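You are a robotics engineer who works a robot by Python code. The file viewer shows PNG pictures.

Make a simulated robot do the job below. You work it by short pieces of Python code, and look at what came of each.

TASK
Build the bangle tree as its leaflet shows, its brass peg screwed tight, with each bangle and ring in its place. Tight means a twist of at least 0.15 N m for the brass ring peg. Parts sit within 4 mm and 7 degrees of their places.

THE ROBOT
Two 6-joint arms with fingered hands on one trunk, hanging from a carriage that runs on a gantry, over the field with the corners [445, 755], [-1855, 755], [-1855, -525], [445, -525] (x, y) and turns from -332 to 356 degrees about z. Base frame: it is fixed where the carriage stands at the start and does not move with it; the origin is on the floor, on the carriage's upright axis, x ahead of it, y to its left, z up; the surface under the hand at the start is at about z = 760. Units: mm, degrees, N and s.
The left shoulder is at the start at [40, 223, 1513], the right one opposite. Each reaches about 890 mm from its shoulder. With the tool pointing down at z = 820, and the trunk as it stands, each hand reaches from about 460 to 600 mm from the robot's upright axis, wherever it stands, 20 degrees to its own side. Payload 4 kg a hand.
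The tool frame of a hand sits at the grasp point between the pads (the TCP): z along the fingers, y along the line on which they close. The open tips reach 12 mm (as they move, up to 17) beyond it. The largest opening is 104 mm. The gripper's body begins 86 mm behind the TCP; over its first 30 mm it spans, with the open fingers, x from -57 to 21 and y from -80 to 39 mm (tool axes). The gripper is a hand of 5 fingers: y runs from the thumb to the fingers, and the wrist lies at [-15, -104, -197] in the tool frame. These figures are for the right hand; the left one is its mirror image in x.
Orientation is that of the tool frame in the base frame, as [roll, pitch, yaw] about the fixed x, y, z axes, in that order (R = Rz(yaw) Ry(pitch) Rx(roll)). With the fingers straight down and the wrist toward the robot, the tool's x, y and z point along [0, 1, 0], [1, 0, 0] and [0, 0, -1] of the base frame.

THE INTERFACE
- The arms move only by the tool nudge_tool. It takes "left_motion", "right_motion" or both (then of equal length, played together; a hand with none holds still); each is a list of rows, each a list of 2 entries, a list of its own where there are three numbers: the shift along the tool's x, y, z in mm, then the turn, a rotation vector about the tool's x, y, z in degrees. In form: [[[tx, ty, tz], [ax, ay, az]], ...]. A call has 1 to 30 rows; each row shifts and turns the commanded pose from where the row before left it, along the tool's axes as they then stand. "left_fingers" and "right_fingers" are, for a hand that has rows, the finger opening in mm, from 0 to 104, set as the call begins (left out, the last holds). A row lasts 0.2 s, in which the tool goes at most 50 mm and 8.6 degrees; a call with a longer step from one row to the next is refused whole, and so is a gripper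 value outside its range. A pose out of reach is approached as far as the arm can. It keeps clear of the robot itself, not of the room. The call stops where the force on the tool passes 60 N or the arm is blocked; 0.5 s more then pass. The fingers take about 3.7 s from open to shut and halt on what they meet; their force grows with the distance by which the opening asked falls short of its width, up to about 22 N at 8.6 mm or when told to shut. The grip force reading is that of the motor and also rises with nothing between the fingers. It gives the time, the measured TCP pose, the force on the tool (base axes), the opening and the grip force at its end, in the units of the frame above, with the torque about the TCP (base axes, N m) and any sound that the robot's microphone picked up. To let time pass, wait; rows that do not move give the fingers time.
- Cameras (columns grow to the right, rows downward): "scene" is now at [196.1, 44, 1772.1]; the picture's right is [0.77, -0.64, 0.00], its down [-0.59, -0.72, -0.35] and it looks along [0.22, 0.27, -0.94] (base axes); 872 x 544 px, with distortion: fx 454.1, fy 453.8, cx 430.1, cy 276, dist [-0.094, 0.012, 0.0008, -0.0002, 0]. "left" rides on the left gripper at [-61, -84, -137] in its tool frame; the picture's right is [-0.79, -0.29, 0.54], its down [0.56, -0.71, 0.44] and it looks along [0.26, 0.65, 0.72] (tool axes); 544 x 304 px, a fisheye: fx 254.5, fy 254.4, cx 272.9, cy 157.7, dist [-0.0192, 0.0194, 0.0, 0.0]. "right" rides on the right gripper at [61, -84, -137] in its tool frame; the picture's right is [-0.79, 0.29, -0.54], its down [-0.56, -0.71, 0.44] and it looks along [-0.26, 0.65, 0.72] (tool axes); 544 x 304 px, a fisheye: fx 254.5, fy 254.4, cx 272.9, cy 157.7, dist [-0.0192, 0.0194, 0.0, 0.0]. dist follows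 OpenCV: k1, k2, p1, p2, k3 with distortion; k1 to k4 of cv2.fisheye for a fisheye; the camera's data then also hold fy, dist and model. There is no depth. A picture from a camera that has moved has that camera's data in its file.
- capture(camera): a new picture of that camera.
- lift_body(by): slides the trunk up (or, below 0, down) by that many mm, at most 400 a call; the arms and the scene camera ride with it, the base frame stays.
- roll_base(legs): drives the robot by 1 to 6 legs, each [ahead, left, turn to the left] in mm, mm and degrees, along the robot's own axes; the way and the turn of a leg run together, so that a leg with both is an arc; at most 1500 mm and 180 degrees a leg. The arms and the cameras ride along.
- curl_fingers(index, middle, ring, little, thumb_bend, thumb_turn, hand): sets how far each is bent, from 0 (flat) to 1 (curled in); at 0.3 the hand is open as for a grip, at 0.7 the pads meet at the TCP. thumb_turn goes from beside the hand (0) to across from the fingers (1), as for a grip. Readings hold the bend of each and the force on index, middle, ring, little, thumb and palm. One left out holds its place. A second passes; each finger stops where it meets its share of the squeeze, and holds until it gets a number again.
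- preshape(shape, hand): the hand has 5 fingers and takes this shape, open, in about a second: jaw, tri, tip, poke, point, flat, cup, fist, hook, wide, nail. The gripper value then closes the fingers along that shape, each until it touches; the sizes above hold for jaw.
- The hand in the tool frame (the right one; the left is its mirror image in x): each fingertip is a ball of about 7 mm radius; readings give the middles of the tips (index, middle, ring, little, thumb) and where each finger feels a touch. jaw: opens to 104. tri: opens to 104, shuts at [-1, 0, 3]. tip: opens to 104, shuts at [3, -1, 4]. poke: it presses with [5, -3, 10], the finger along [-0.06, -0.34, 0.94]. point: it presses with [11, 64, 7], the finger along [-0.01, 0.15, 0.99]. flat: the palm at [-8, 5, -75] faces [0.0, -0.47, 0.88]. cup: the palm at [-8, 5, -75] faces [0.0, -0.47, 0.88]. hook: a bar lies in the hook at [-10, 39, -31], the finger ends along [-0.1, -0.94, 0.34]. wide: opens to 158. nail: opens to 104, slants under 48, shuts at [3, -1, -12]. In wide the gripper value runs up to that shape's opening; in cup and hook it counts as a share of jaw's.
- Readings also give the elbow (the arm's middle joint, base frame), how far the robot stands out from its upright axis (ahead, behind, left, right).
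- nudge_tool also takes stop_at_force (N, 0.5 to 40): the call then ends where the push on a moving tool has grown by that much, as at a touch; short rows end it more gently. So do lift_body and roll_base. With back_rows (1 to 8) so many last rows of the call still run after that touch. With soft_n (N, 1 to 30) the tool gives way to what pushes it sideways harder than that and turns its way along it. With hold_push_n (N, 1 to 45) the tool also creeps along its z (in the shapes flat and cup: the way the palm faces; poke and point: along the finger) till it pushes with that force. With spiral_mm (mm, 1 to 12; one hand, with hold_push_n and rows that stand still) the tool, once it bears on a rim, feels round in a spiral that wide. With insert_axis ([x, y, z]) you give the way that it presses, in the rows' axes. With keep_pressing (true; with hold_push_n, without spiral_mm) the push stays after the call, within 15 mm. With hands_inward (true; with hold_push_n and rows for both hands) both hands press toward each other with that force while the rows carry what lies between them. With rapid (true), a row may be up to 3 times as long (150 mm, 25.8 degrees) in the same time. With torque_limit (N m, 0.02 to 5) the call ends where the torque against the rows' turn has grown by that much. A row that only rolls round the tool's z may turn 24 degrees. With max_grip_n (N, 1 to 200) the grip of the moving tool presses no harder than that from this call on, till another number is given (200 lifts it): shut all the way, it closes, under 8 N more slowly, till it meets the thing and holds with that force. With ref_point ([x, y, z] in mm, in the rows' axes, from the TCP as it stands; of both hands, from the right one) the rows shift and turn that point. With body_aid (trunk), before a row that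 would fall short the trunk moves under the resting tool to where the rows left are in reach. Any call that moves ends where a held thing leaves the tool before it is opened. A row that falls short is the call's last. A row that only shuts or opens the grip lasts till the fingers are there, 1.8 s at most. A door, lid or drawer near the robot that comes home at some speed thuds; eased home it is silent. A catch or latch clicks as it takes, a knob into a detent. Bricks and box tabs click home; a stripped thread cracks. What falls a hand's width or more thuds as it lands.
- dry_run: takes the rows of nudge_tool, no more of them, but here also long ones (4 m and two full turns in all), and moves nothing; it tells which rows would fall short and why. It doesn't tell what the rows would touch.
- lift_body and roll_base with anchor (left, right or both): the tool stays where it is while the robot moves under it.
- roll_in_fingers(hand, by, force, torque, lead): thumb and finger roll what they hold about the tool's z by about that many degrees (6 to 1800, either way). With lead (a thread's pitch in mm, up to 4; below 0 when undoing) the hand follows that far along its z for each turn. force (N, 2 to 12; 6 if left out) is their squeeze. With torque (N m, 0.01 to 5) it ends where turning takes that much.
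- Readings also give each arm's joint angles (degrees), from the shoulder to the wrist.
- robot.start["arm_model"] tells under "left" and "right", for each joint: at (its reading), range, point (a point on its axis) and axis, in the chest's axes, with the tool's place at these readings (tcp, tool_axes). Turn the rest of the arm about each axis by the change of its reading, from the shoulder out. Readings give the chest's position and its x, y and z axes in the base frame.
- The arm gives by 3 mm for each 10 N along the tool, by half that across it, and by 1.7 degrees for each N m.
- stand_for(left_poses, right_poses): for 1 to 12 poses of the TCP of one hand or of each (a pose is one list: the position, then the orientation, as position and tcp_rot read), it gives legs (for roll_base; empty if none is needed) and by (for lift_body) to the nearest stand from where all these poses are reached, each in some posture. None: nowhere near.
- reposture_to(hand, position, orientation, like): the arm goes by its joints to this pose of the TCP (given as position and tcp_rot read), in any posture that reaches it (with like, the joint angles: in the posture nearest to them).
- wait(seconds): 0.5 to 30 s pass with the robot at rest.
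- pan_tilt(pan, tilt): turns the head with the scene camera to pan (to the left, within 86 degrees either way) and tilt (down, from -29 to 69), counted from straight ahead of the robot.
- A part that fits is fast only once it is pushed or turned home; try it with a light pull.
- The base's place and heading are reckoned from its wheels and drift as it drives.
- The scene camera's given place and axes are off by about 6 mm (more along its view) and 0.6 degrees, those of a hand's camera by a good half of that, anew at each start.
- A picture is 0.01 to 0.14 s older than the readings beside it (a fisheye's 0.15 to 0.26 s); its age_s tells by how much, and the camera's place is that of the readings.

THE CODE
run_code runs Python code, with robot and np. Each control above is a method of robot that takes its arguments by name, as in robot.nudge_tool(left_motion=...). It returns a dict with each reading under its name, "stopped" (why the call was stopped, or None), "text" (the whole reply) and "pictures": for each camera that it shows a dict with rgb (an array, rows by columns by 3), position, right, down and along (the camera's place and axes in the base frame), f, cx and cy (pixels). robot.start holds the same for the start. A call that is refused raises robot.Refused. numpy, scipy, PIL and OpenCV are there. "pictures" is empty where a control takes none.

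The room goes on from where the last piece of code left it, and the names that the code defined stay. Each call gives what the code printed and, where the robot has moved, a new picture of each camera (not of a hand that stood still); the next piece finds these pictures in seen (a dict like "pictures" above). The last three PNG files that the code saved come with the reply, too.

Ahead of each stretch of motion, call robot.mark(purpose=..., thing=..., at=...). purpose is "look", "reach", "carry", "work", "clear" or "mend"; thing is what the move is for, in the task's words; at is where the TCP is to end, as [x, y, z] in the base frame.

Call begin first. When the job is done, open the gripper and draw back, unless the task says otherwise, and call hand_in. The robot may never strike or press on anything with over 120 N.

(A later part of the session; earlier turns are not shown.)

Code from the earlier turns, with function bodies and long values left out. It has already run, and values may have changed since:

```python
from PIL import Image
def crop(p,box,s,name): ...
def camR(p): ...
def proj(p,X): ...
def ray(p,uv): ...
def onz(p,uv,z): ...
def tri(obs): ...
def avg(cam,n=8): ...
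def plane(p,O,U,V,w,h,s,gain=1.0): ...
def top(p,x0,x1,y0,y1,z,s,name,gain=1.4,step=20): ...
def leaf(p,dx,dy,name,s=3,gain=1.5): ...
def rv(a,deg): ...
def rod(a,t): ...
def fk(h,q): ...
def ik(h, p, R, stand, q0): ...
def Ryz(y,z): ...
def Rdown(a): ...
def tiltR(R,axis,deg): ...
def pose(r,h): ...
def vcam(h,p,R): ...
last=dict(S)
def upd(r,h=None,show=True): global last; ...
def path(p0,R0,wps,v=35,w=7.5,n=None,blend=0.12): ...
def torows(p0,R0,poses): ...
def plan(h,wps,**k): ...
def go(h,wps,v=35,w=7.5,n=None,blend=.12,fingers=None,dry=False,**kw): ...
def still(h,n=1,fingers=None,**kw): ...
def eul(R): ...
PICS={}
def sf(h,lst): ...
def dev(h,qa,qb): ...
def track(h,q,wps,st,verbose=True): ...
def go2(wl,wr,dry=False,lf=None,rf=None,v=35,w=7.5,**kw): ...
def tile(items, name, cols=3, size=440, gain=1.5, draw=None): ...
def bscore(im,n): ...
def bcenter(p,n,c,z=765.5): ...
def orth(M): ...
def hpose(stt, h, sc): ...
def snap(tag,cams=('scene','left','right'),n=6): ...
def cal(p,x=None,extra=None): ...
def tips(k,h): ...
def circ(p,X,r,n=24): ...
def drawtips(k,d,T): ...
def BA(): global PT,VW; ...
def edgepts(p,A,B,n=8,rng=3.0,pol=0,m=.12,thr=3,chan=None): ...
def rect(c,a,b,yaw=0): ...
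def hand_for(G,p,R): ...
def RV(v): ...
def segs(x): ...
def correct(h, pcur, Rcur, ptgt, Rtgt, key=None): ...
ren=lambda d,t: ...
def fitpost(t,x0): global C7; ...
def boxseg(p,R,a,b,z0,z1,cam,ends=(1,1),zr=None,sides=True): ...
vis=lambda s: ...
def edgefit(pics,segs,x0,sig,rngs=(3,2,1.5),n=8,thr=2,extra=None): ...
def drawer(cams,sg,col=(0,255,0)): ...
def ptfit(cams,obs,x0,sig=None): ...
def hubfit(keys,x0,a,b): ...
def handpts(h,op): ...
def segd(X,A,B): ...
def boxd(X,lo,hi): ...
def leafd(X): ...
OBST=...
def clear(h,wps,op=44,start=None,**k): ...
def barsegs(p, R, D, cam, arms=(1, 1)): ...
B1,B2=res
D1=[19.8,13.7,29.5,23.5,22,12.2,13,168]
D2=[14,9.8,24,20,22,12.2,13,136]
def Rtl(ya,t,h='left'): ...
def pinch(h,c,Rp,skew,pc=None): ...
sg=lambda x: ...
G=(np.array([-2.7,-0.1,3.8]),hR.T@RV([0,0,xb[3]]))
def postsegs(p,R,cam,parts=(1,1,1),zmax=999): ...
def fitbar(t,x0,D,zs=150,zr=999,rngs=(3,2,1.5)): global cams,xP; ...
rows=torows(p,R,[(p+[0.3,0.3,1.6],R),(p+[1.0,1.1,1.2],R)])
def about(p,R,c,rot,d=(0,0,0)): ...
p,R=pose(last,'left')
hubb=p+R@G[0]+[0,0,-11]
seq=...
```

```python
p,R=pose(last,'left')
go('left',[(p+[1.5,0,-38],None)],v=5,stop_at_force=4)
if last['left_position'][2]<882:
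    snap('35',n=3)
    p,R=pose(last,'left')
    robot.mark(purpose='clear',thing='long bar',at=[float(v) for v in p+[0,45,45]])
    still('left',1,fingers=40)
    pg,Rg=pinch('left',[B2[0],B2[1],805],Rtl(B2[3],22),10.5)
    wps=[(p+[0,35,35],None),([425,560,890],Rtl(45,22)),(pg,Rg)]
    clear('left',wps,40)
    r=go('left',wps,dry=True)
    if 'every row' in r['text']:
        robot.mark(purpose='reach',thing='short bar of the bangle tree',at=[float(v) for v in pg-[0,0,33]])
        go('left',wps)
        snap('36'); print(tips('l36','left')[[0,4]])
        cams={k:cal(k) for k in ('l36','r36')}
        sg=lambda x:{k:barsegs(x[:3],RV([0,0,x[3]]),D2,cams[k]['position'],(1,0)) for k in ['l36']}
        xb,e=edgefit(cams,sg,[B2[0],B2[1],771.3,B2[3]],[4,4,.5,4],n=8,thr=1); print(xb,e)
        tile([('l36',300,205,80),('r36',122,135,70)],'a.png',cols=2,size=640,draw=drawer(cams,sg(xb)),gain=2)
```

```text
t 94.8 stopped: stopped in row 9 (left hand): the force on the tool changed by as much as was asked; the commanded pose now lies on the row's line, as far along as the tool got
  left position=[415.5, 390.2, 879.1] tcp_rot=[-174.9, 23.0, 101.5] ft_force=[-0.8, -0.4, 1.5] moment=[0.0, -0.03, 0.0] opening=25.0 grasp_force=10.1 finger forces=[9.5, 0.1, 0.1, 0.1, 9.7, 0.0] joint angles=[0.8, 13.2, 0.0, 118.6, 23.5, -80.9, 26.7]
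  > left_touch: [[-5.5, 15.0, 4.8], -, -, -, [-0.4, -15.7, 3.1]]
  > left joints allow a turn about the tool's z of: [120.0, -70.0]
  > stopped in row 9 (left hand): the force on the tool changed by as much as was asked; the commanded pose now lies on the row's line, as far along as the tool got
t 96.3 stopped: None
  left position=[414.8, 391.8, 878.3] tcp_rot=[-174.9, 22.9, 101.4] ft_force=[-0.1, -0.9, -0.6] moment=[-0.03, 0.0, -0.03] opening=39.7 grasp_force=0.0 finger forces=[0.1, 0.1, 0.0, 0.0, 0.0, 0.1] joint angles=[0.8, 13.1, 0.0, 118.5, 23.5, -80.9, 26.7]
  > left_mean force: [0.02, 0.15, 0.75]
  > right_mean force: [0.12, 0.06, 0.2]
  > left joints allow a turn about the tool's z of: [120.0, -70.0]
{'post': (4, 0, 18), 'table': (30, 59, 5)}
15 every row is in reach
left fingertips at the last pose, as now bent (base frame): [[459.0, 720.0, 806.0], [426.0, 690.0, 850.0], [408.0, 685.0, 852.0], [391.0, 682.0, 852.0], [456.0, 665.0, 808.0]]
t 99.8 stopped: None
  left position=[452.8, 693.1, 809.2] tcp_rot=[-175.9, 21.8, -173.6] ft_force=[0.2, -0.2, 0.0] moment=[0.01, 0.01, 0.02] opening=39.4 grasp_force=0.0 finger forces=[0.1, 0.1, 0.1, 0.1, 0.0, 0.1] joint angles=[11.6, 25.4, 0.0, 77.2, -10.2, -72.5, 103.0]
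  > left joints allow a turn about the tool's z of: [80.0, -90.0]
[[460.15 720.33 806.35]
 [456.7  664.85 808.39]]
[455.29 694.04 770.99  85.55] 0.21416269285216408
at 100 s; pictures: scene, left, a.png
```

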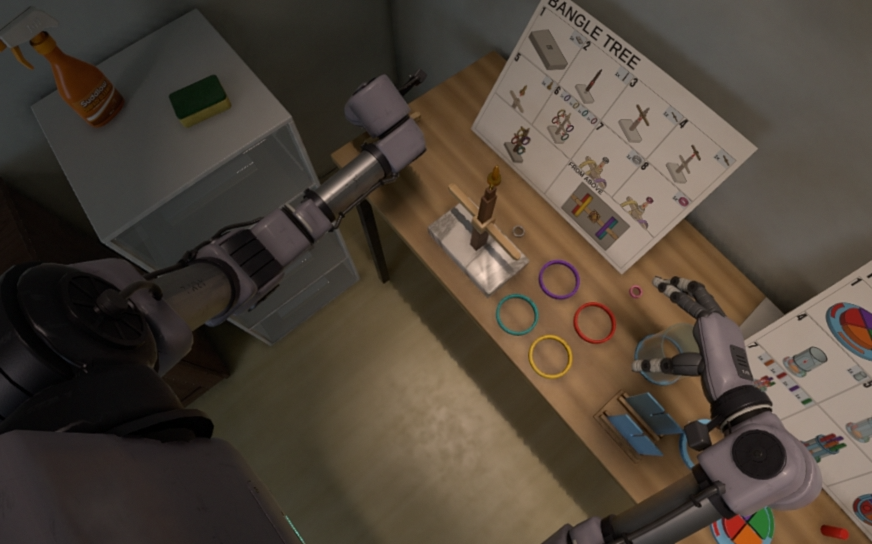

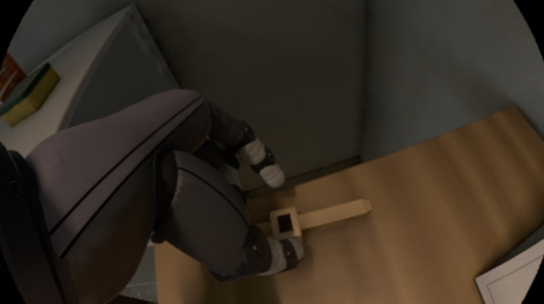

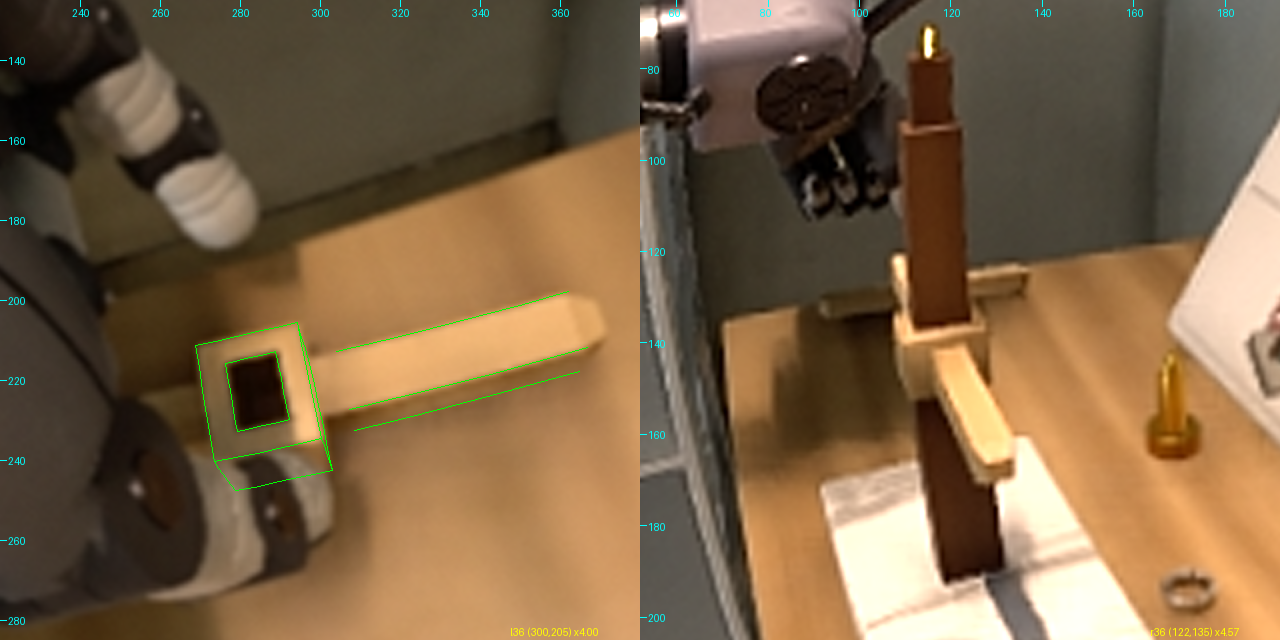

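```python
print(last['left_fingertips'])
p,R=pose(last,'left')
go('left',[(p+[-2.4,1.0,-35.6],None)],v=16,fingers=35)
snap('37',n=2); print(tips('l37','left')[[0,4]])
still('left',5,fingers=0,max_grip_n=7.5)
snap('38',n=3); print(last['left_fingertips'],tips('l38','left')[[0,4]])
cams={k:cal(k) for k in ('l38','r38')}
sg=lambda x:{k:barsegs(x[:3],RV([0,0,x[3]]),D2,cams[k]['position'],(1,0)) for k in ['l38']}
xb,e=edgefit(cams,sg,xb,[4,4,.5,4],n=8,thr=1); print(xb,e)
tile([('l38',300,205,75)],'a.png',cols=1,size=640,draw=drawer(cams,sg(xb)),gain=2)
```

```text
[[-8.7, 26.2, 4.4], [9.7, -4.2, -46.7], [25.8, -6.7, -56.4], [42.0, -9.7, -62.4], [-0.5, -28.8, 2.9]]
t 100.9 stopped: None
  left position=[449.1, 694.5, 774.0] tcp_rot=[-175.8, 21.7, -173.7] ft_force=[0.5, 1.6, -0.1] moment=[-0.01, -0.01, 0.01] opening=34.8 grasp_force=0.1 finger forces=[0.1, 0.1, 0.0, 0.0, 0.0, 0.0] joint angles=[11.5, 23.8, 0.0, 71.2, -12.4, -66.6, 104.7]
  > left joints allow a turn about the tool's z of: [70.0, -80.0]
[[455.86 719.64 772.15]
 [452.09 669.94 773.69]]
t 103.0 stopped: None
  left position=[449.4, 694.7, 773.8] tcp_rot=[-175.8, 21.7, -173.7] ft_force=[0.0, -0.2, 0.4] moment=[0.0, 0.03, 0.0] opening=20.1 grasp_force=7.2 finger forces=[7.1, 0.0, 0.0, 0.0, 7.0, 0.1] joint angles=[11.5, 23.7, 0.0, 71.1, -12.5, -66.5, 104.7]
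  > left_mean force: [-0.17, 0.0, 0.26]
  > left_touch: [[-5.6, 12.2, 4.7], -, -, -, [0.4, -10.5, 2.9]]
  > right_mean force: [-0.07, -0.11, 0.0]
  > left joints allow a turn about the tool's z of: [70.0, -80.0]
[[-7.0, 16.7, 3.9], [9.9, -3.1, -57.3], [27.2, -6.2, -65.1], [41.9, -9.3, -68.4], [0.7, -17.1, 3.2]] [[455.7  711.57 771.36]
 [451.13 677.2  771.43]]
[455.65 694.13 770.61  81.61] 0.21833581825072107
at 103 s; pictures: scene, left, a.png
```

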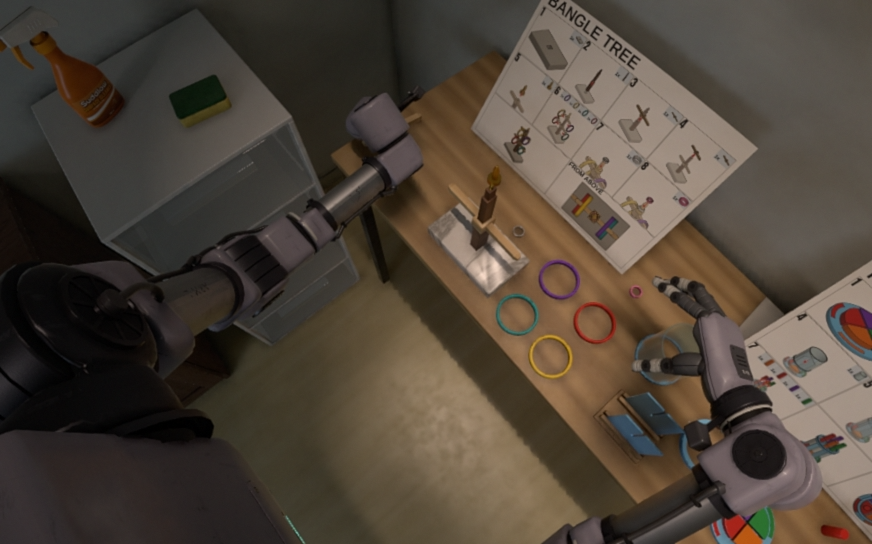

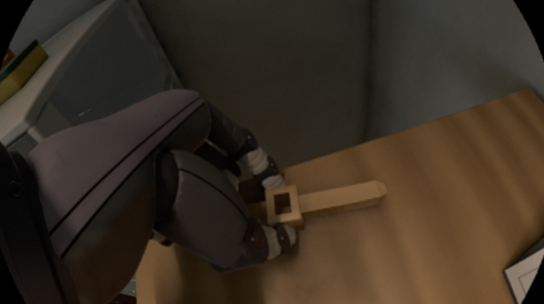

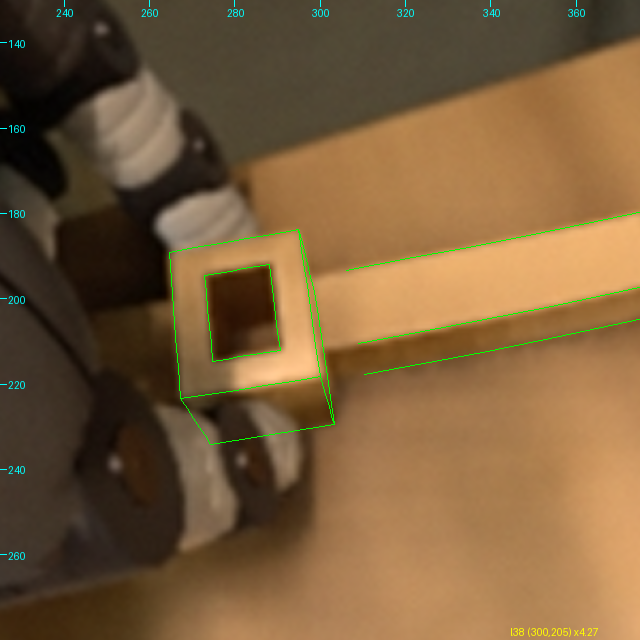

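```python
hp,hR=PICS['l38']['hp']['left']
G=(hR.T@(xb[:3]-hp),hR.T@RV([0,0,xb[3]])); print(G[0])
OBST['bar1']=lambda X:segd(X,[416,304,877],[416,468,877])-9
pa,Ra=hand_for(G,[413,385.3,1004],RV([0,0,-.5]))
pm,Rm=hand_for(G,[430,500,1000],RV([0,0,25]))
wps=[(hp+[0,-5,60],None),(pm,Rm),(pa+[0,15,7],Ra),(pa,Ra)]
clear('left',wps,22)
r=go('left',wps,dry=True,v=34,w=7)
if 'every row' in r['text']:
    robot.mark(purpose='carry',thing='short bar onto the top of the post',at=[float(v) for v in pa-[0,0,37]])
    go('left',wps,v=34,w=7,max_grip_n=10)
    snap('39')
    hp,hR=PICS['l39']['hp']['left']
    xb=fitbar('39',[*(hp+hR@G[0]+[1,0,0]),0,0,0],D2,zs=185)
```

```text
[-4.9  -0.58  5.12]
{'post': (3, 59, 5), 'table': (1, 0, 5)}
16 every row is in reach
left fingertips at the last pose, as now bent (base frame): [[431.0, 387.0, 1004.0], [407.0, 420.0, 1055.0], [400.0, 438.0, 1057.0], [393.0, 452.0, 1055.0], [396.0, 387.0, 1004.0]]
t 106.7 stopped: None
  left position=[411.7, 392.0, 1003.8] tcp_rot=[-175.5, 21.4, 103.9] ft_force=[0.1, 0.3, 0.9] moment=[-0.03, -0.02, 0.03] opening=20.0 grasp_force=10.2 finger forces=[9.8, 0.0, 0.0, 0.0, 9.8, 0.0] joint angles=[11.7, 15.6, 0.0, 131.8, 24.5, -103.0, 36.7]
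  > left_touch: [[-6.0, 11.6, 4.1], -, -, -, [-1.6, -11.2, 2.8]]
  > left joints allow a turn about the tool's z of: [120.0, -20.0]
bar [ 414.45  384.47 1001.72    0.86   -0.41    1.69   -2.49    0.68   -0.91] 0.25116189985678977
post [414.02 385.41 765.57   0.25   0.48  -4.7 ] 0.30350678769640277 shoulder [415.58 384.51 955.56]
at 107 s; pictures: scene, left, a.png, b.png
```

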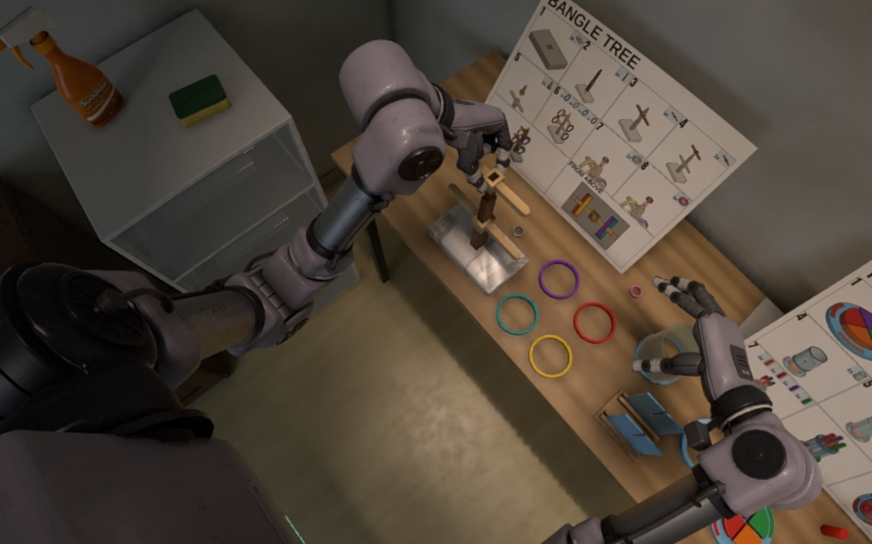

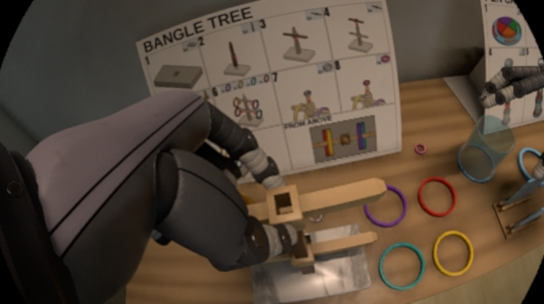

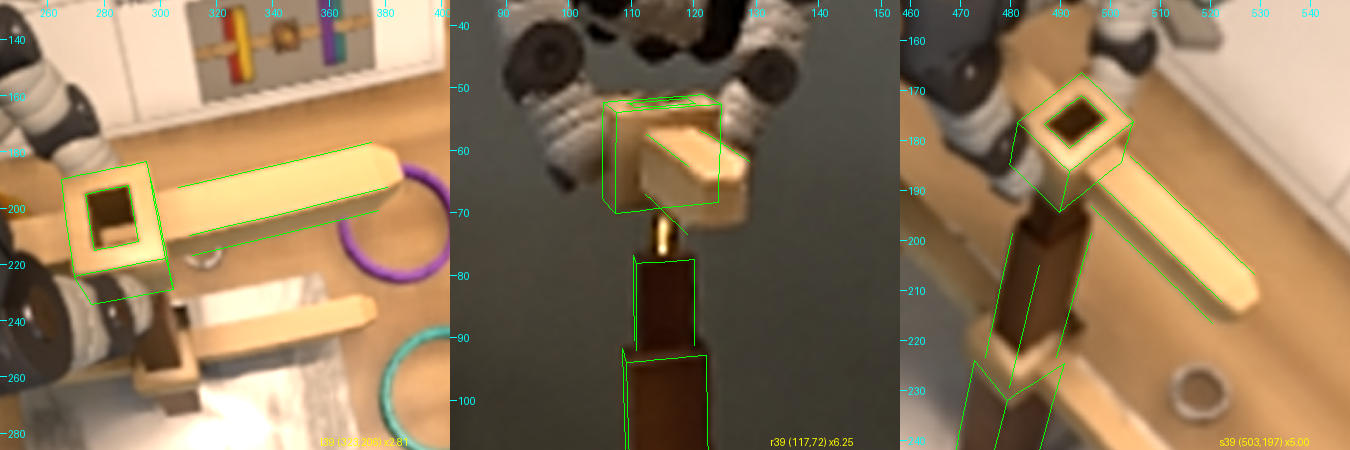

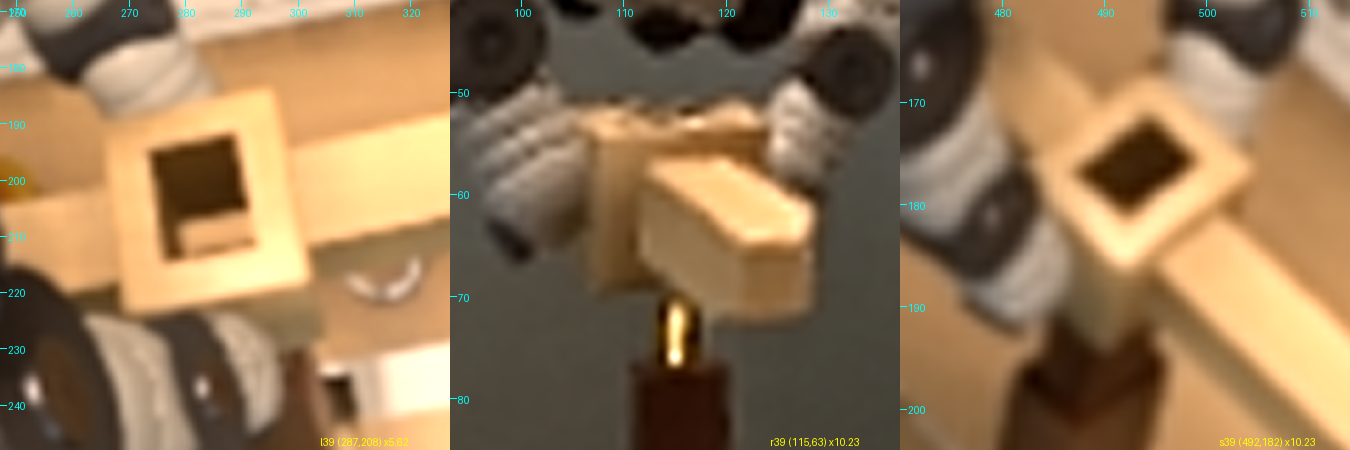

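```python
sgl=lambda x:{k:barsegs(x[:3]+(x[6:9] if k[0]=='l' else 0),RV(x[3:6]),D1,cams[k]['position'],(1,k[0]=='s'))[4:] for k in cams}
xl,e=edgefit(cams,sgl,[416,386,877,0,0,0,0,0,0],[2,2,2,1,1,3,2,2,2],n=8,thr=1); print('low bar',xl,e)
sgp=lambda x:{k:boxseg(np.array([x[0],x[1],766]),RV([0,0,xl[5]]),19.2,13.2,140,185,cams[k]['position'],(0,0)) for k in cams if k[0]!='l'}
xq,e=edgefit(cams,sgp,[416,385.5],[2,2],n=10,thr=1); print('post',xq,e)
Rt_=RV([3,2.5,0])@RV([0,0,xl[5]]); bot=np.array([xq[0]+1.3,xq[1]-1.1,979.5])
pt,Rt=correct('left',xb[:3],RV(xb[3:6]),bot+Rt_@[0,0,11],Rt_,'l39')
p,R=pose(last,'left'); print(pt-p)
if abs(xl[5])<2:
    go('left',[(pt+[0,0,9.5],Rt),(pt,Rt)],v=4,w=2.5,stop_at_force=2.5)
    snap('40')
    hp,hR=PICS['l40']['hp']['left']
    xb=fitbar('40',[*(bot+Rt_@[0,0,11]),3,2.5,0],D2,zs=185)
```

```text
low bar [415.6  385.79 878.29   0.7   -0.12  -0.11  -1.42   0.36  14.2 ] 0.21042643382959844
post [416.28 385.71] 0.11353667787087096
[  3.95  -0.42 -10.82]
t 108.4 stopped: None
  left position=[416.2, 390.6, 995.4] tcp_rot=[-173.1, 18.8, 103.3] ft_force=[-0.9, -0.3, 0.2] moment=[-0.02, -0.01, 0.03] opening=20.0 grasp_force=10.1 finger forces=[9.8, 0.0, 0.1, 0.0, 9.8, 0.1] joint angles=[14.3, 12.2, 0.0, 128.5, 21.3, -106.5, 31.8]
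  > left_touch: [[-6.3, 11.9, 4.0], -, -, -, [-1.3, -13.2, 3.1]]
  > left joints allow a turn about the tool's z of: [110.0, -20.0]
bar [419.59 384.37 990.35   3.25   2.14   0.18  -3.08  -0.25   1.67] 0.2616880108334023
post [413.08 383.36 766.14  -0.12   0.76  -4.18] 0.3916612990354651 shoulder [415.6  383.66 956.12]
at 108 s; pictures: scene, left, a.png, b.png
```

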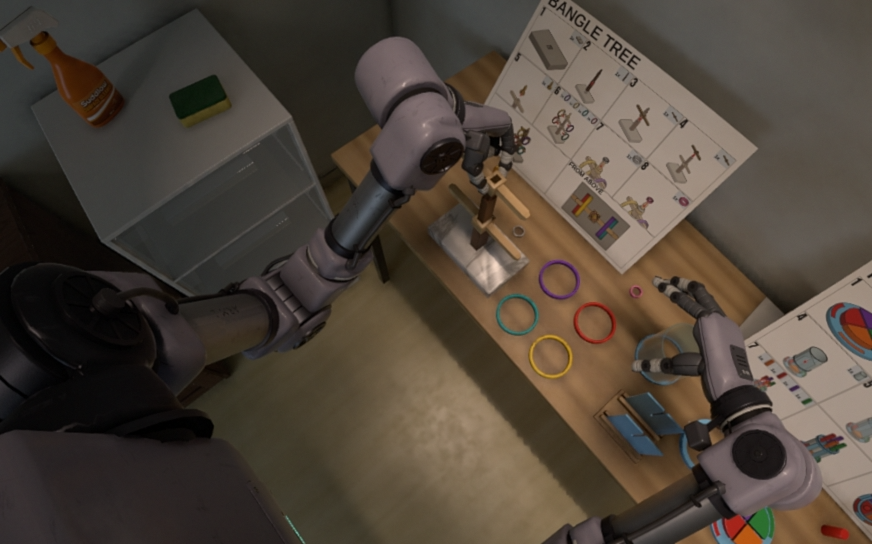

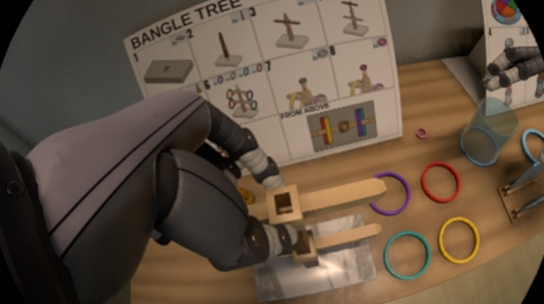

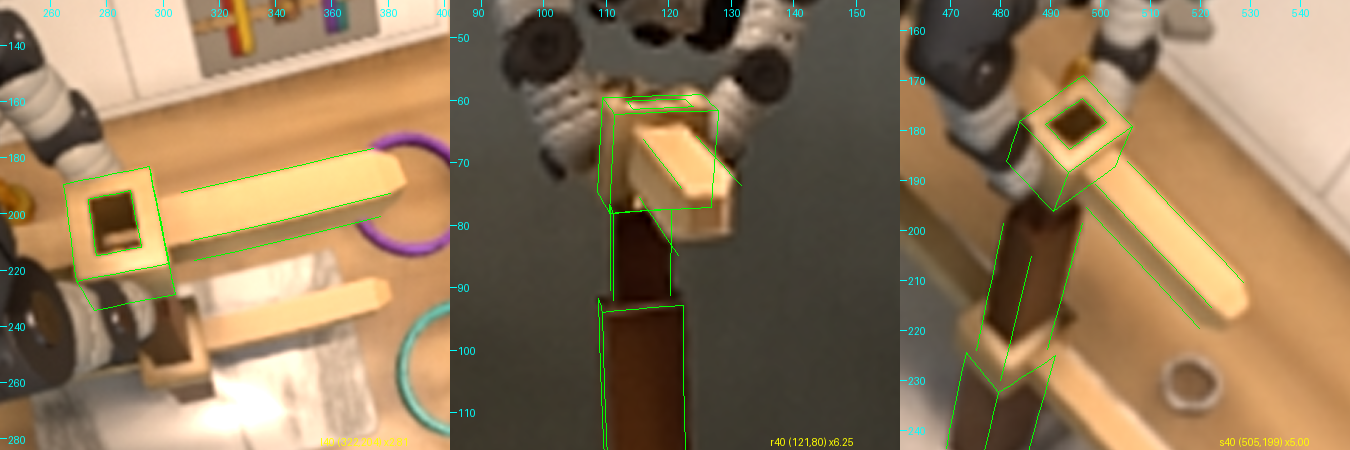

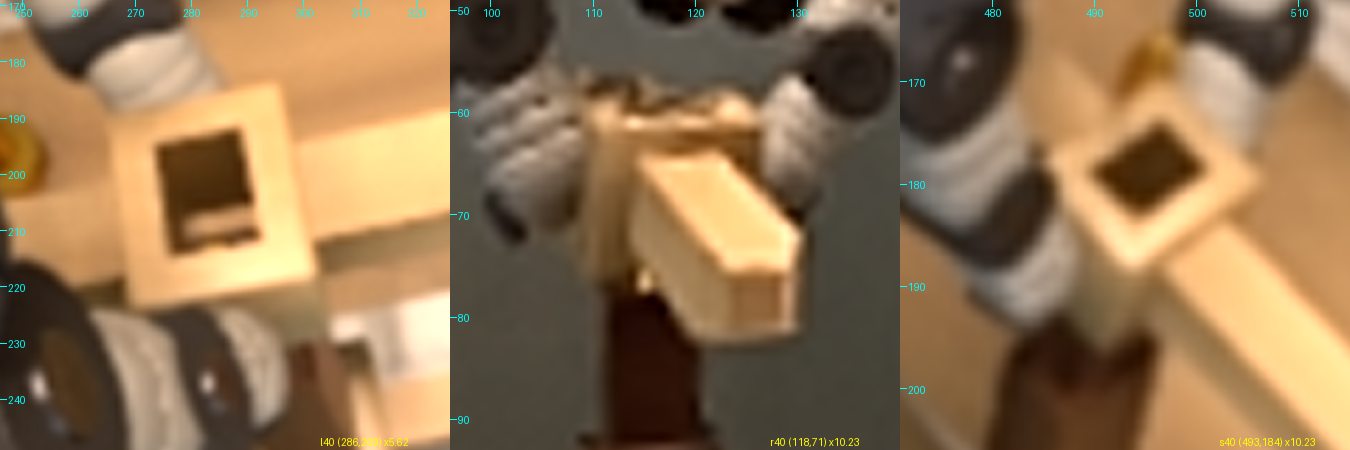

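```python
p,R=pose(last,'left')
seq=[(p+d,R) for d in ([-.8,-.5,-1],[-1.2,-.7,-2],[-1.3,-.7,-2.5],[-1.5,-.5,-2.5],[-2.2,.2,-2.5],[-3,1,-2.5],[-3.8,1.8,-2.5],[-4.5,2.4,-2.5],[-5,2.8,-2.5],[-5,2.8,-2.5],[-5,2.8,-2.5],[-5,2.8,-2.5])]
robot.mark(purpose='work',thing='fit the short bar onto the top of the post',at=[413.5,392,969])
upd(robot.nudge_tool(left_motion=torows(p,R,seq),hold_push_n=2,insert_axis=[float(v) for v in R.T@[0,0,-1]]),'left')
snap('41')
xb=fitbar('41',[*(xb[:3]+PICS['l41']['hp']['left'][0]-hp),3,2.2,0],D2,zs=185)
xq,e=edgefit(cams,sgp,[416,385.5],[2,2],n=10,thr=1); print('post',xq,e)
```

```text
t 110.9 stopped: None
  left position=[412.2, 392.9, 992.1] tcp_rot=[-173.3, 18.9, 103.4] ft_force=[0.3, 0.1, 3.1] moment=[-0.01, 0.0, 0.01] opening=20.1 grasp_force=9.9 finger forces=[10.4, 0.0, 0.0, 0.0, 10.4, 0.0] joint angles=[13.0, 13.4, 0.0, 129.3, 22.3, -105.6, 32.6]
  > left_mean force: [0.8, -0.05, 2.03]
  > left_touch: [[-5.8, 12.2, 3.8], -, -, -, [-1.2, -11.8, 2.8]]
  > right_mean force: [0.09, 0.13, -0.39]
  > left joints allow a turn about the tool's z of: [110.0, -20.0]
bar [415.13 387.15 987.11   3.44   1.87  -0.33  -0.48  -0.73   1.17] 0.2636288533865002
post [414.81 385.07 767.51  -0.72  -0.55  -3.35] 0.32601694384879293 shoulder [413.06 387.51 957.48]
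post [413.67 387.75] 0.16296986719270287
at 111 s; pictures: scene, left, a.png, b.png
```

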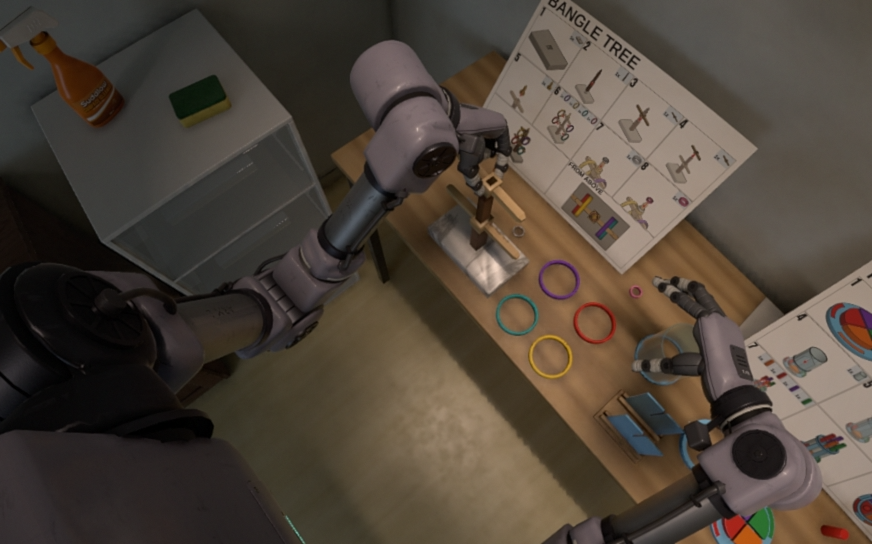

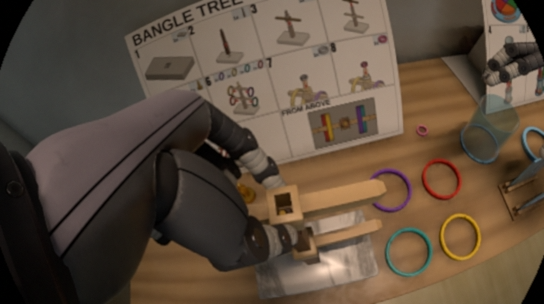

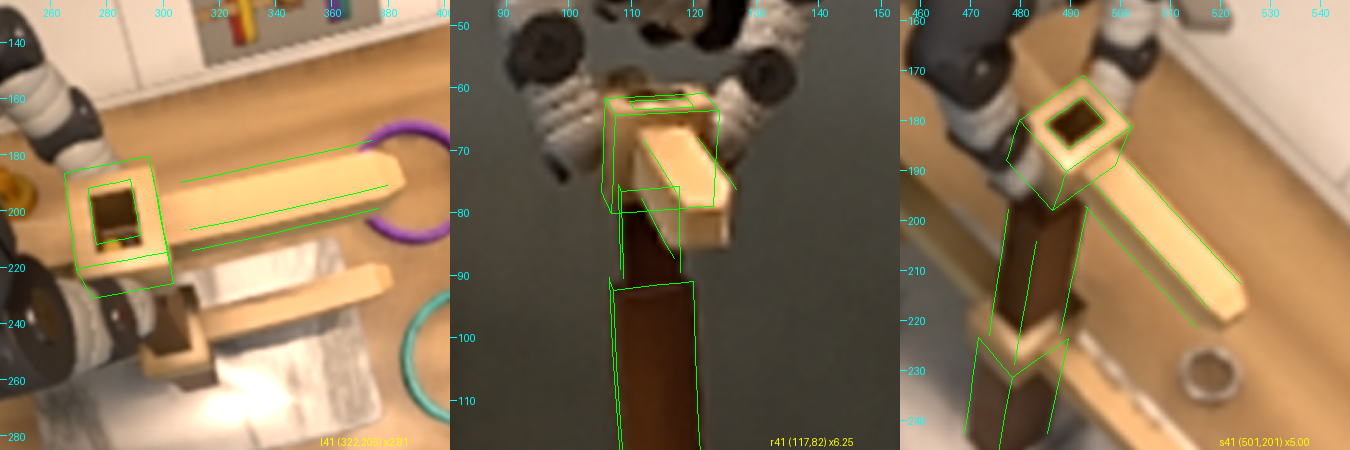

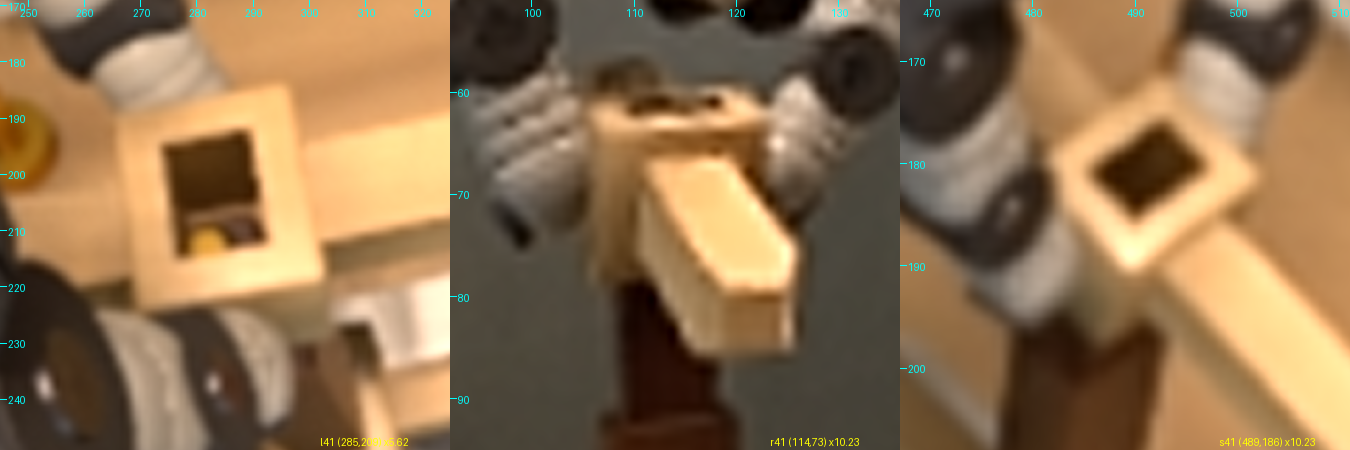

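```python
p,R=pose(last,'left'); hp=PICS['l41']['hp']['left'][0]
seq=[(p+d,R) for d in ([-.7,.1,.3],[-1.4,.2,.3],[-2.0,.3,.3],[-2.6,.4,.3],[-2.6,.4,.3],[-2.6,.4,.3],[-2.6,.4,.3])]
upd(robot.nudge_tool(left_motion=torows(p,R,seq),hold_push_n=1.5,insert_axis=[float(v) for v in R.T@[0,0,-1]]),'left')
snap('42')
xb=fitbar('42',[*(xb[:3]+PICS['l42']['hp']['left'][0]-hp),3,2.2,0],D2,zs=185)
xq,e=edgefit(cams,sgp,[414,387],[2,2],n=10,thr=1); print('post',xq,e)
```

```text
t 112.5 stopped: None
  left position=[409.3, 393.9, 993.4] tcp_rot=[-173.4, 18.8, 103.2] ft_force=[0.2, 0.1, 2.3] moment=[0.02, -0.02, 0.03] opening=19.4 grasp_force=10.0 finger forces=[9.7, 0.1, 0.1, 0.1, 9.4, 0.1] joint angles=[12.6, 13.7, 0.0, 129.9, 22.5, -105.8, 32.9]
  > left_mean force: [0.11, 0.16, 1.48]
  > left_touch: [[-5.8, 13.0, 4.0], -, -, -, [-0.2, -11.0, 2.3]]
  > right_mean force: [0.09, -0.02, 0.06]
  > left joints allow a turn about the tool's z of: [110.0, -20.0]
bar [411.97 387.45 987.57   3.78   2.93  -2.07   2.91  -0.02  -0.23] 0.3087813320409732
post [413.07 383.18 765.78  -2.24   0.18  -2.74] 0.35271348947519465 shoulder [413.83 390.61 955.64]
post [412.31 388.58] 0.2055151299193945
at 113 s; pictures: scene, left, a.png, b.png
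```

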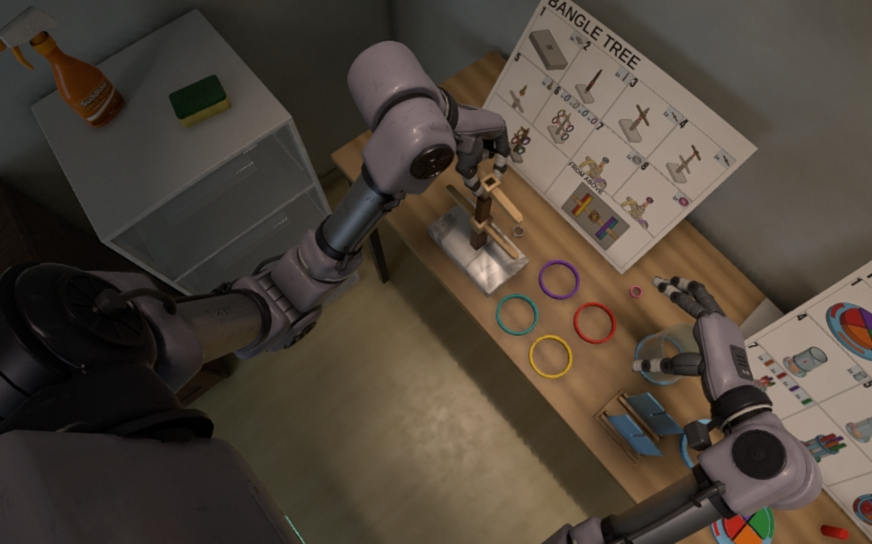

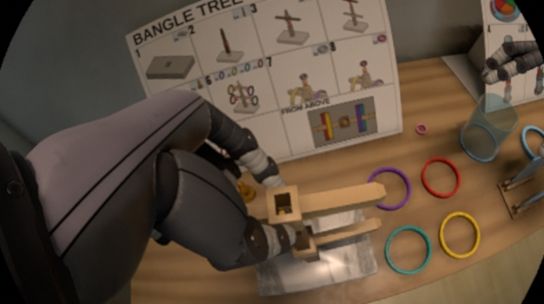

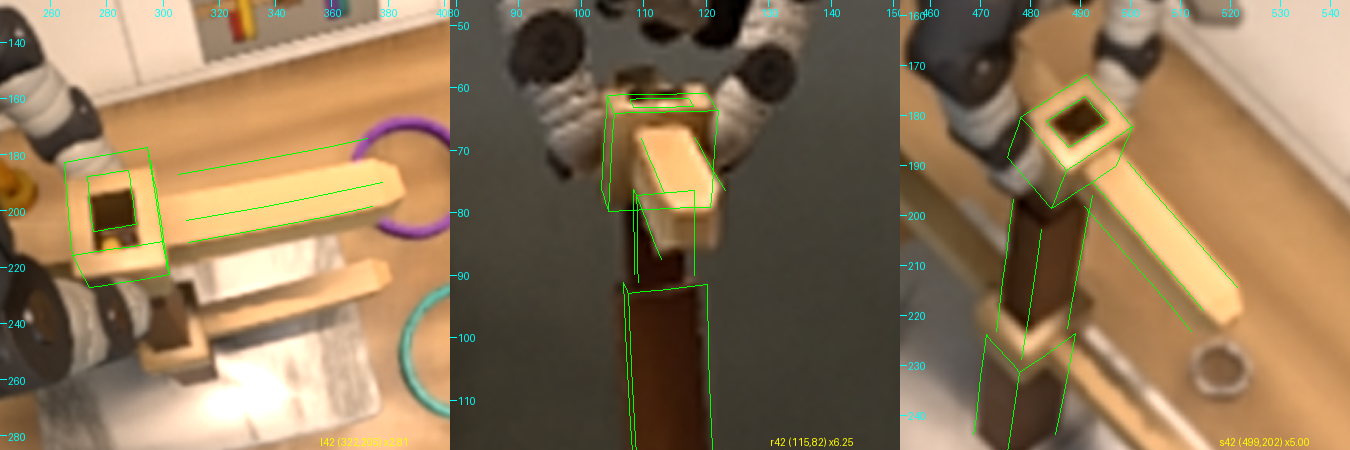

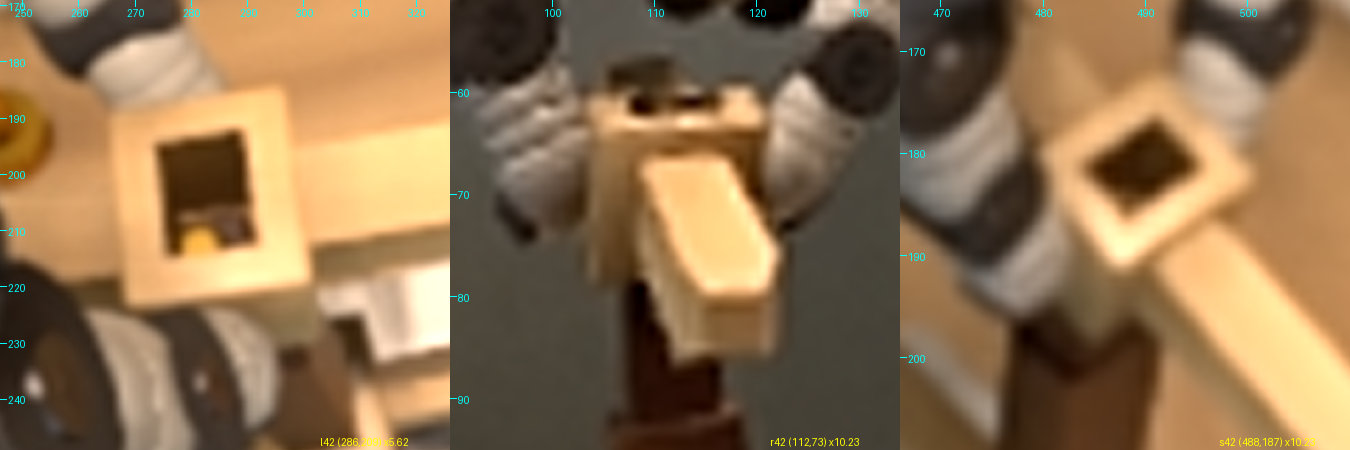

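```python
for t,zu in (('40',996.8),('41',993.5),('42',993.5)):
    pass
ims=[]
for t in ('40','42'):
  for c in 'ls':
    for z in (992.5,883.5):
        top(cal(c+t),385,445,290,480,z,3.4,'t.png',gain=1.4,step=10); ims.append(Image.open('t.png').copy())
W=Image.new('RGB',(ims[0].width*2,ims[0].height*4))
for i,im in enumerate(ims): W.paste(im,((i//4)*im.width,(i%4)*im.height))
W.save('a.png')
for t in ('40','42'):
    k='s'+t; cm={k:cal(k)}
    x1,e=edgefit(cm,lambda x:{k:barsegs(np.array([x[0],x[1],877.3]),RV([0,0,x[2]]),D1,cm[k]['position'])[16:]},[415,386,0],[3,.1,4],n=10,thr=1,rngs=(2,1.5,1)); print(t,'low',x1,e)
```

```text
40 low [416.27 386.    -0.16] 0.19731350425532815
42 low [413.03 386.     0.6 ] 0.20429401185594775
at 113 s; pictures: t.png, a.png
```

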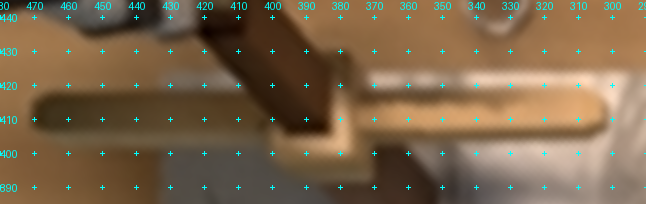

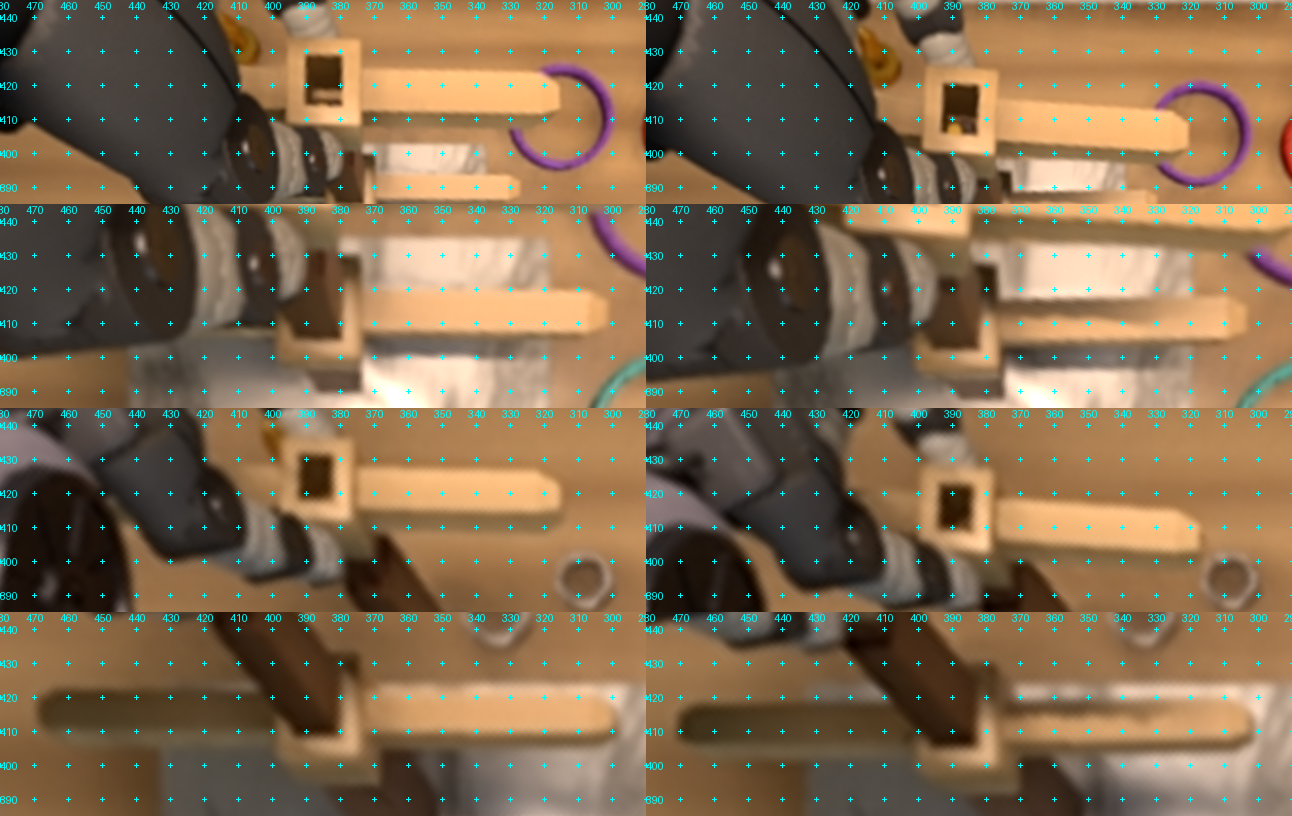

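```python
p,R=pose(last,'left'); hp=PICS['l42']['hp']['left'][0]; hubb=p+R@G[0]+[0,0,-11]
seq=[about(p,R,hubb,[-3.6*a,-3*a,2.6*b],[0.6*a,0,0]) for a,b in ((0,.35),(.05,.7),(.15,1),(.35,1),(.6,1),(.8,1),(1,1),(1,1),(1,1),(1,1))]
upd(robot.nudge_tool(left_motion=torows(p,R,seq),hold_push_n=2,insert_axis=[float(v) for v in R.T@[0,0,-1]]),'left')
snap('43')
xb=fitbar('43',[*(xb[:3]+PICS['l43']['hp']['left'][0]-hp),0,0,0],D2,zs=185)
xq,e=edgefit(cams,sgp,[413,388],[2,2],n=10,thr=1); print('post',xq,e)
```

```text
t 114.7 stopped: None
  left position=[409.4, 394.5, 991.1] tcp_rot=[-175.4, 22.9, 104.9] ft_force=[1.7, 0.2, 0.9] moment=[-0.02, 0.01, -0.03] opening=17.9 grasp_force=10.1 finger forces=[9.7, 0.1, 0.0, 0.0, 9.6, 0.0] joint angles=[8.6, 17.7, 0.0, 132.0, 25.9, -98.9, 39.0]
  > left_mean force: [0.16, -0.27, 2.04]
  > left_touch: [[-5.3, 12.7, 4.1], -, -, -, [-0.4, -10.7, 3.7]]
  > right_mean force: [0.02, 0.09, 0.31]
  > left joints allow a turn about the tool's z of: [120.0, -20.0]
bar [412.9  388.11 987.75   0.58  -0.55   1.32  -2.71  -0.59   0.57] 0.207712265083184
post [414.02 384.69 770.76  -1.69  -0.19  -2.71] 0.32306352078479955 shoulder [413.53 390.31 960.67]
post [412.67 388.77] 0.2009078727621645
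at 115 s; pictures: scene, left, a.png, b.png
```

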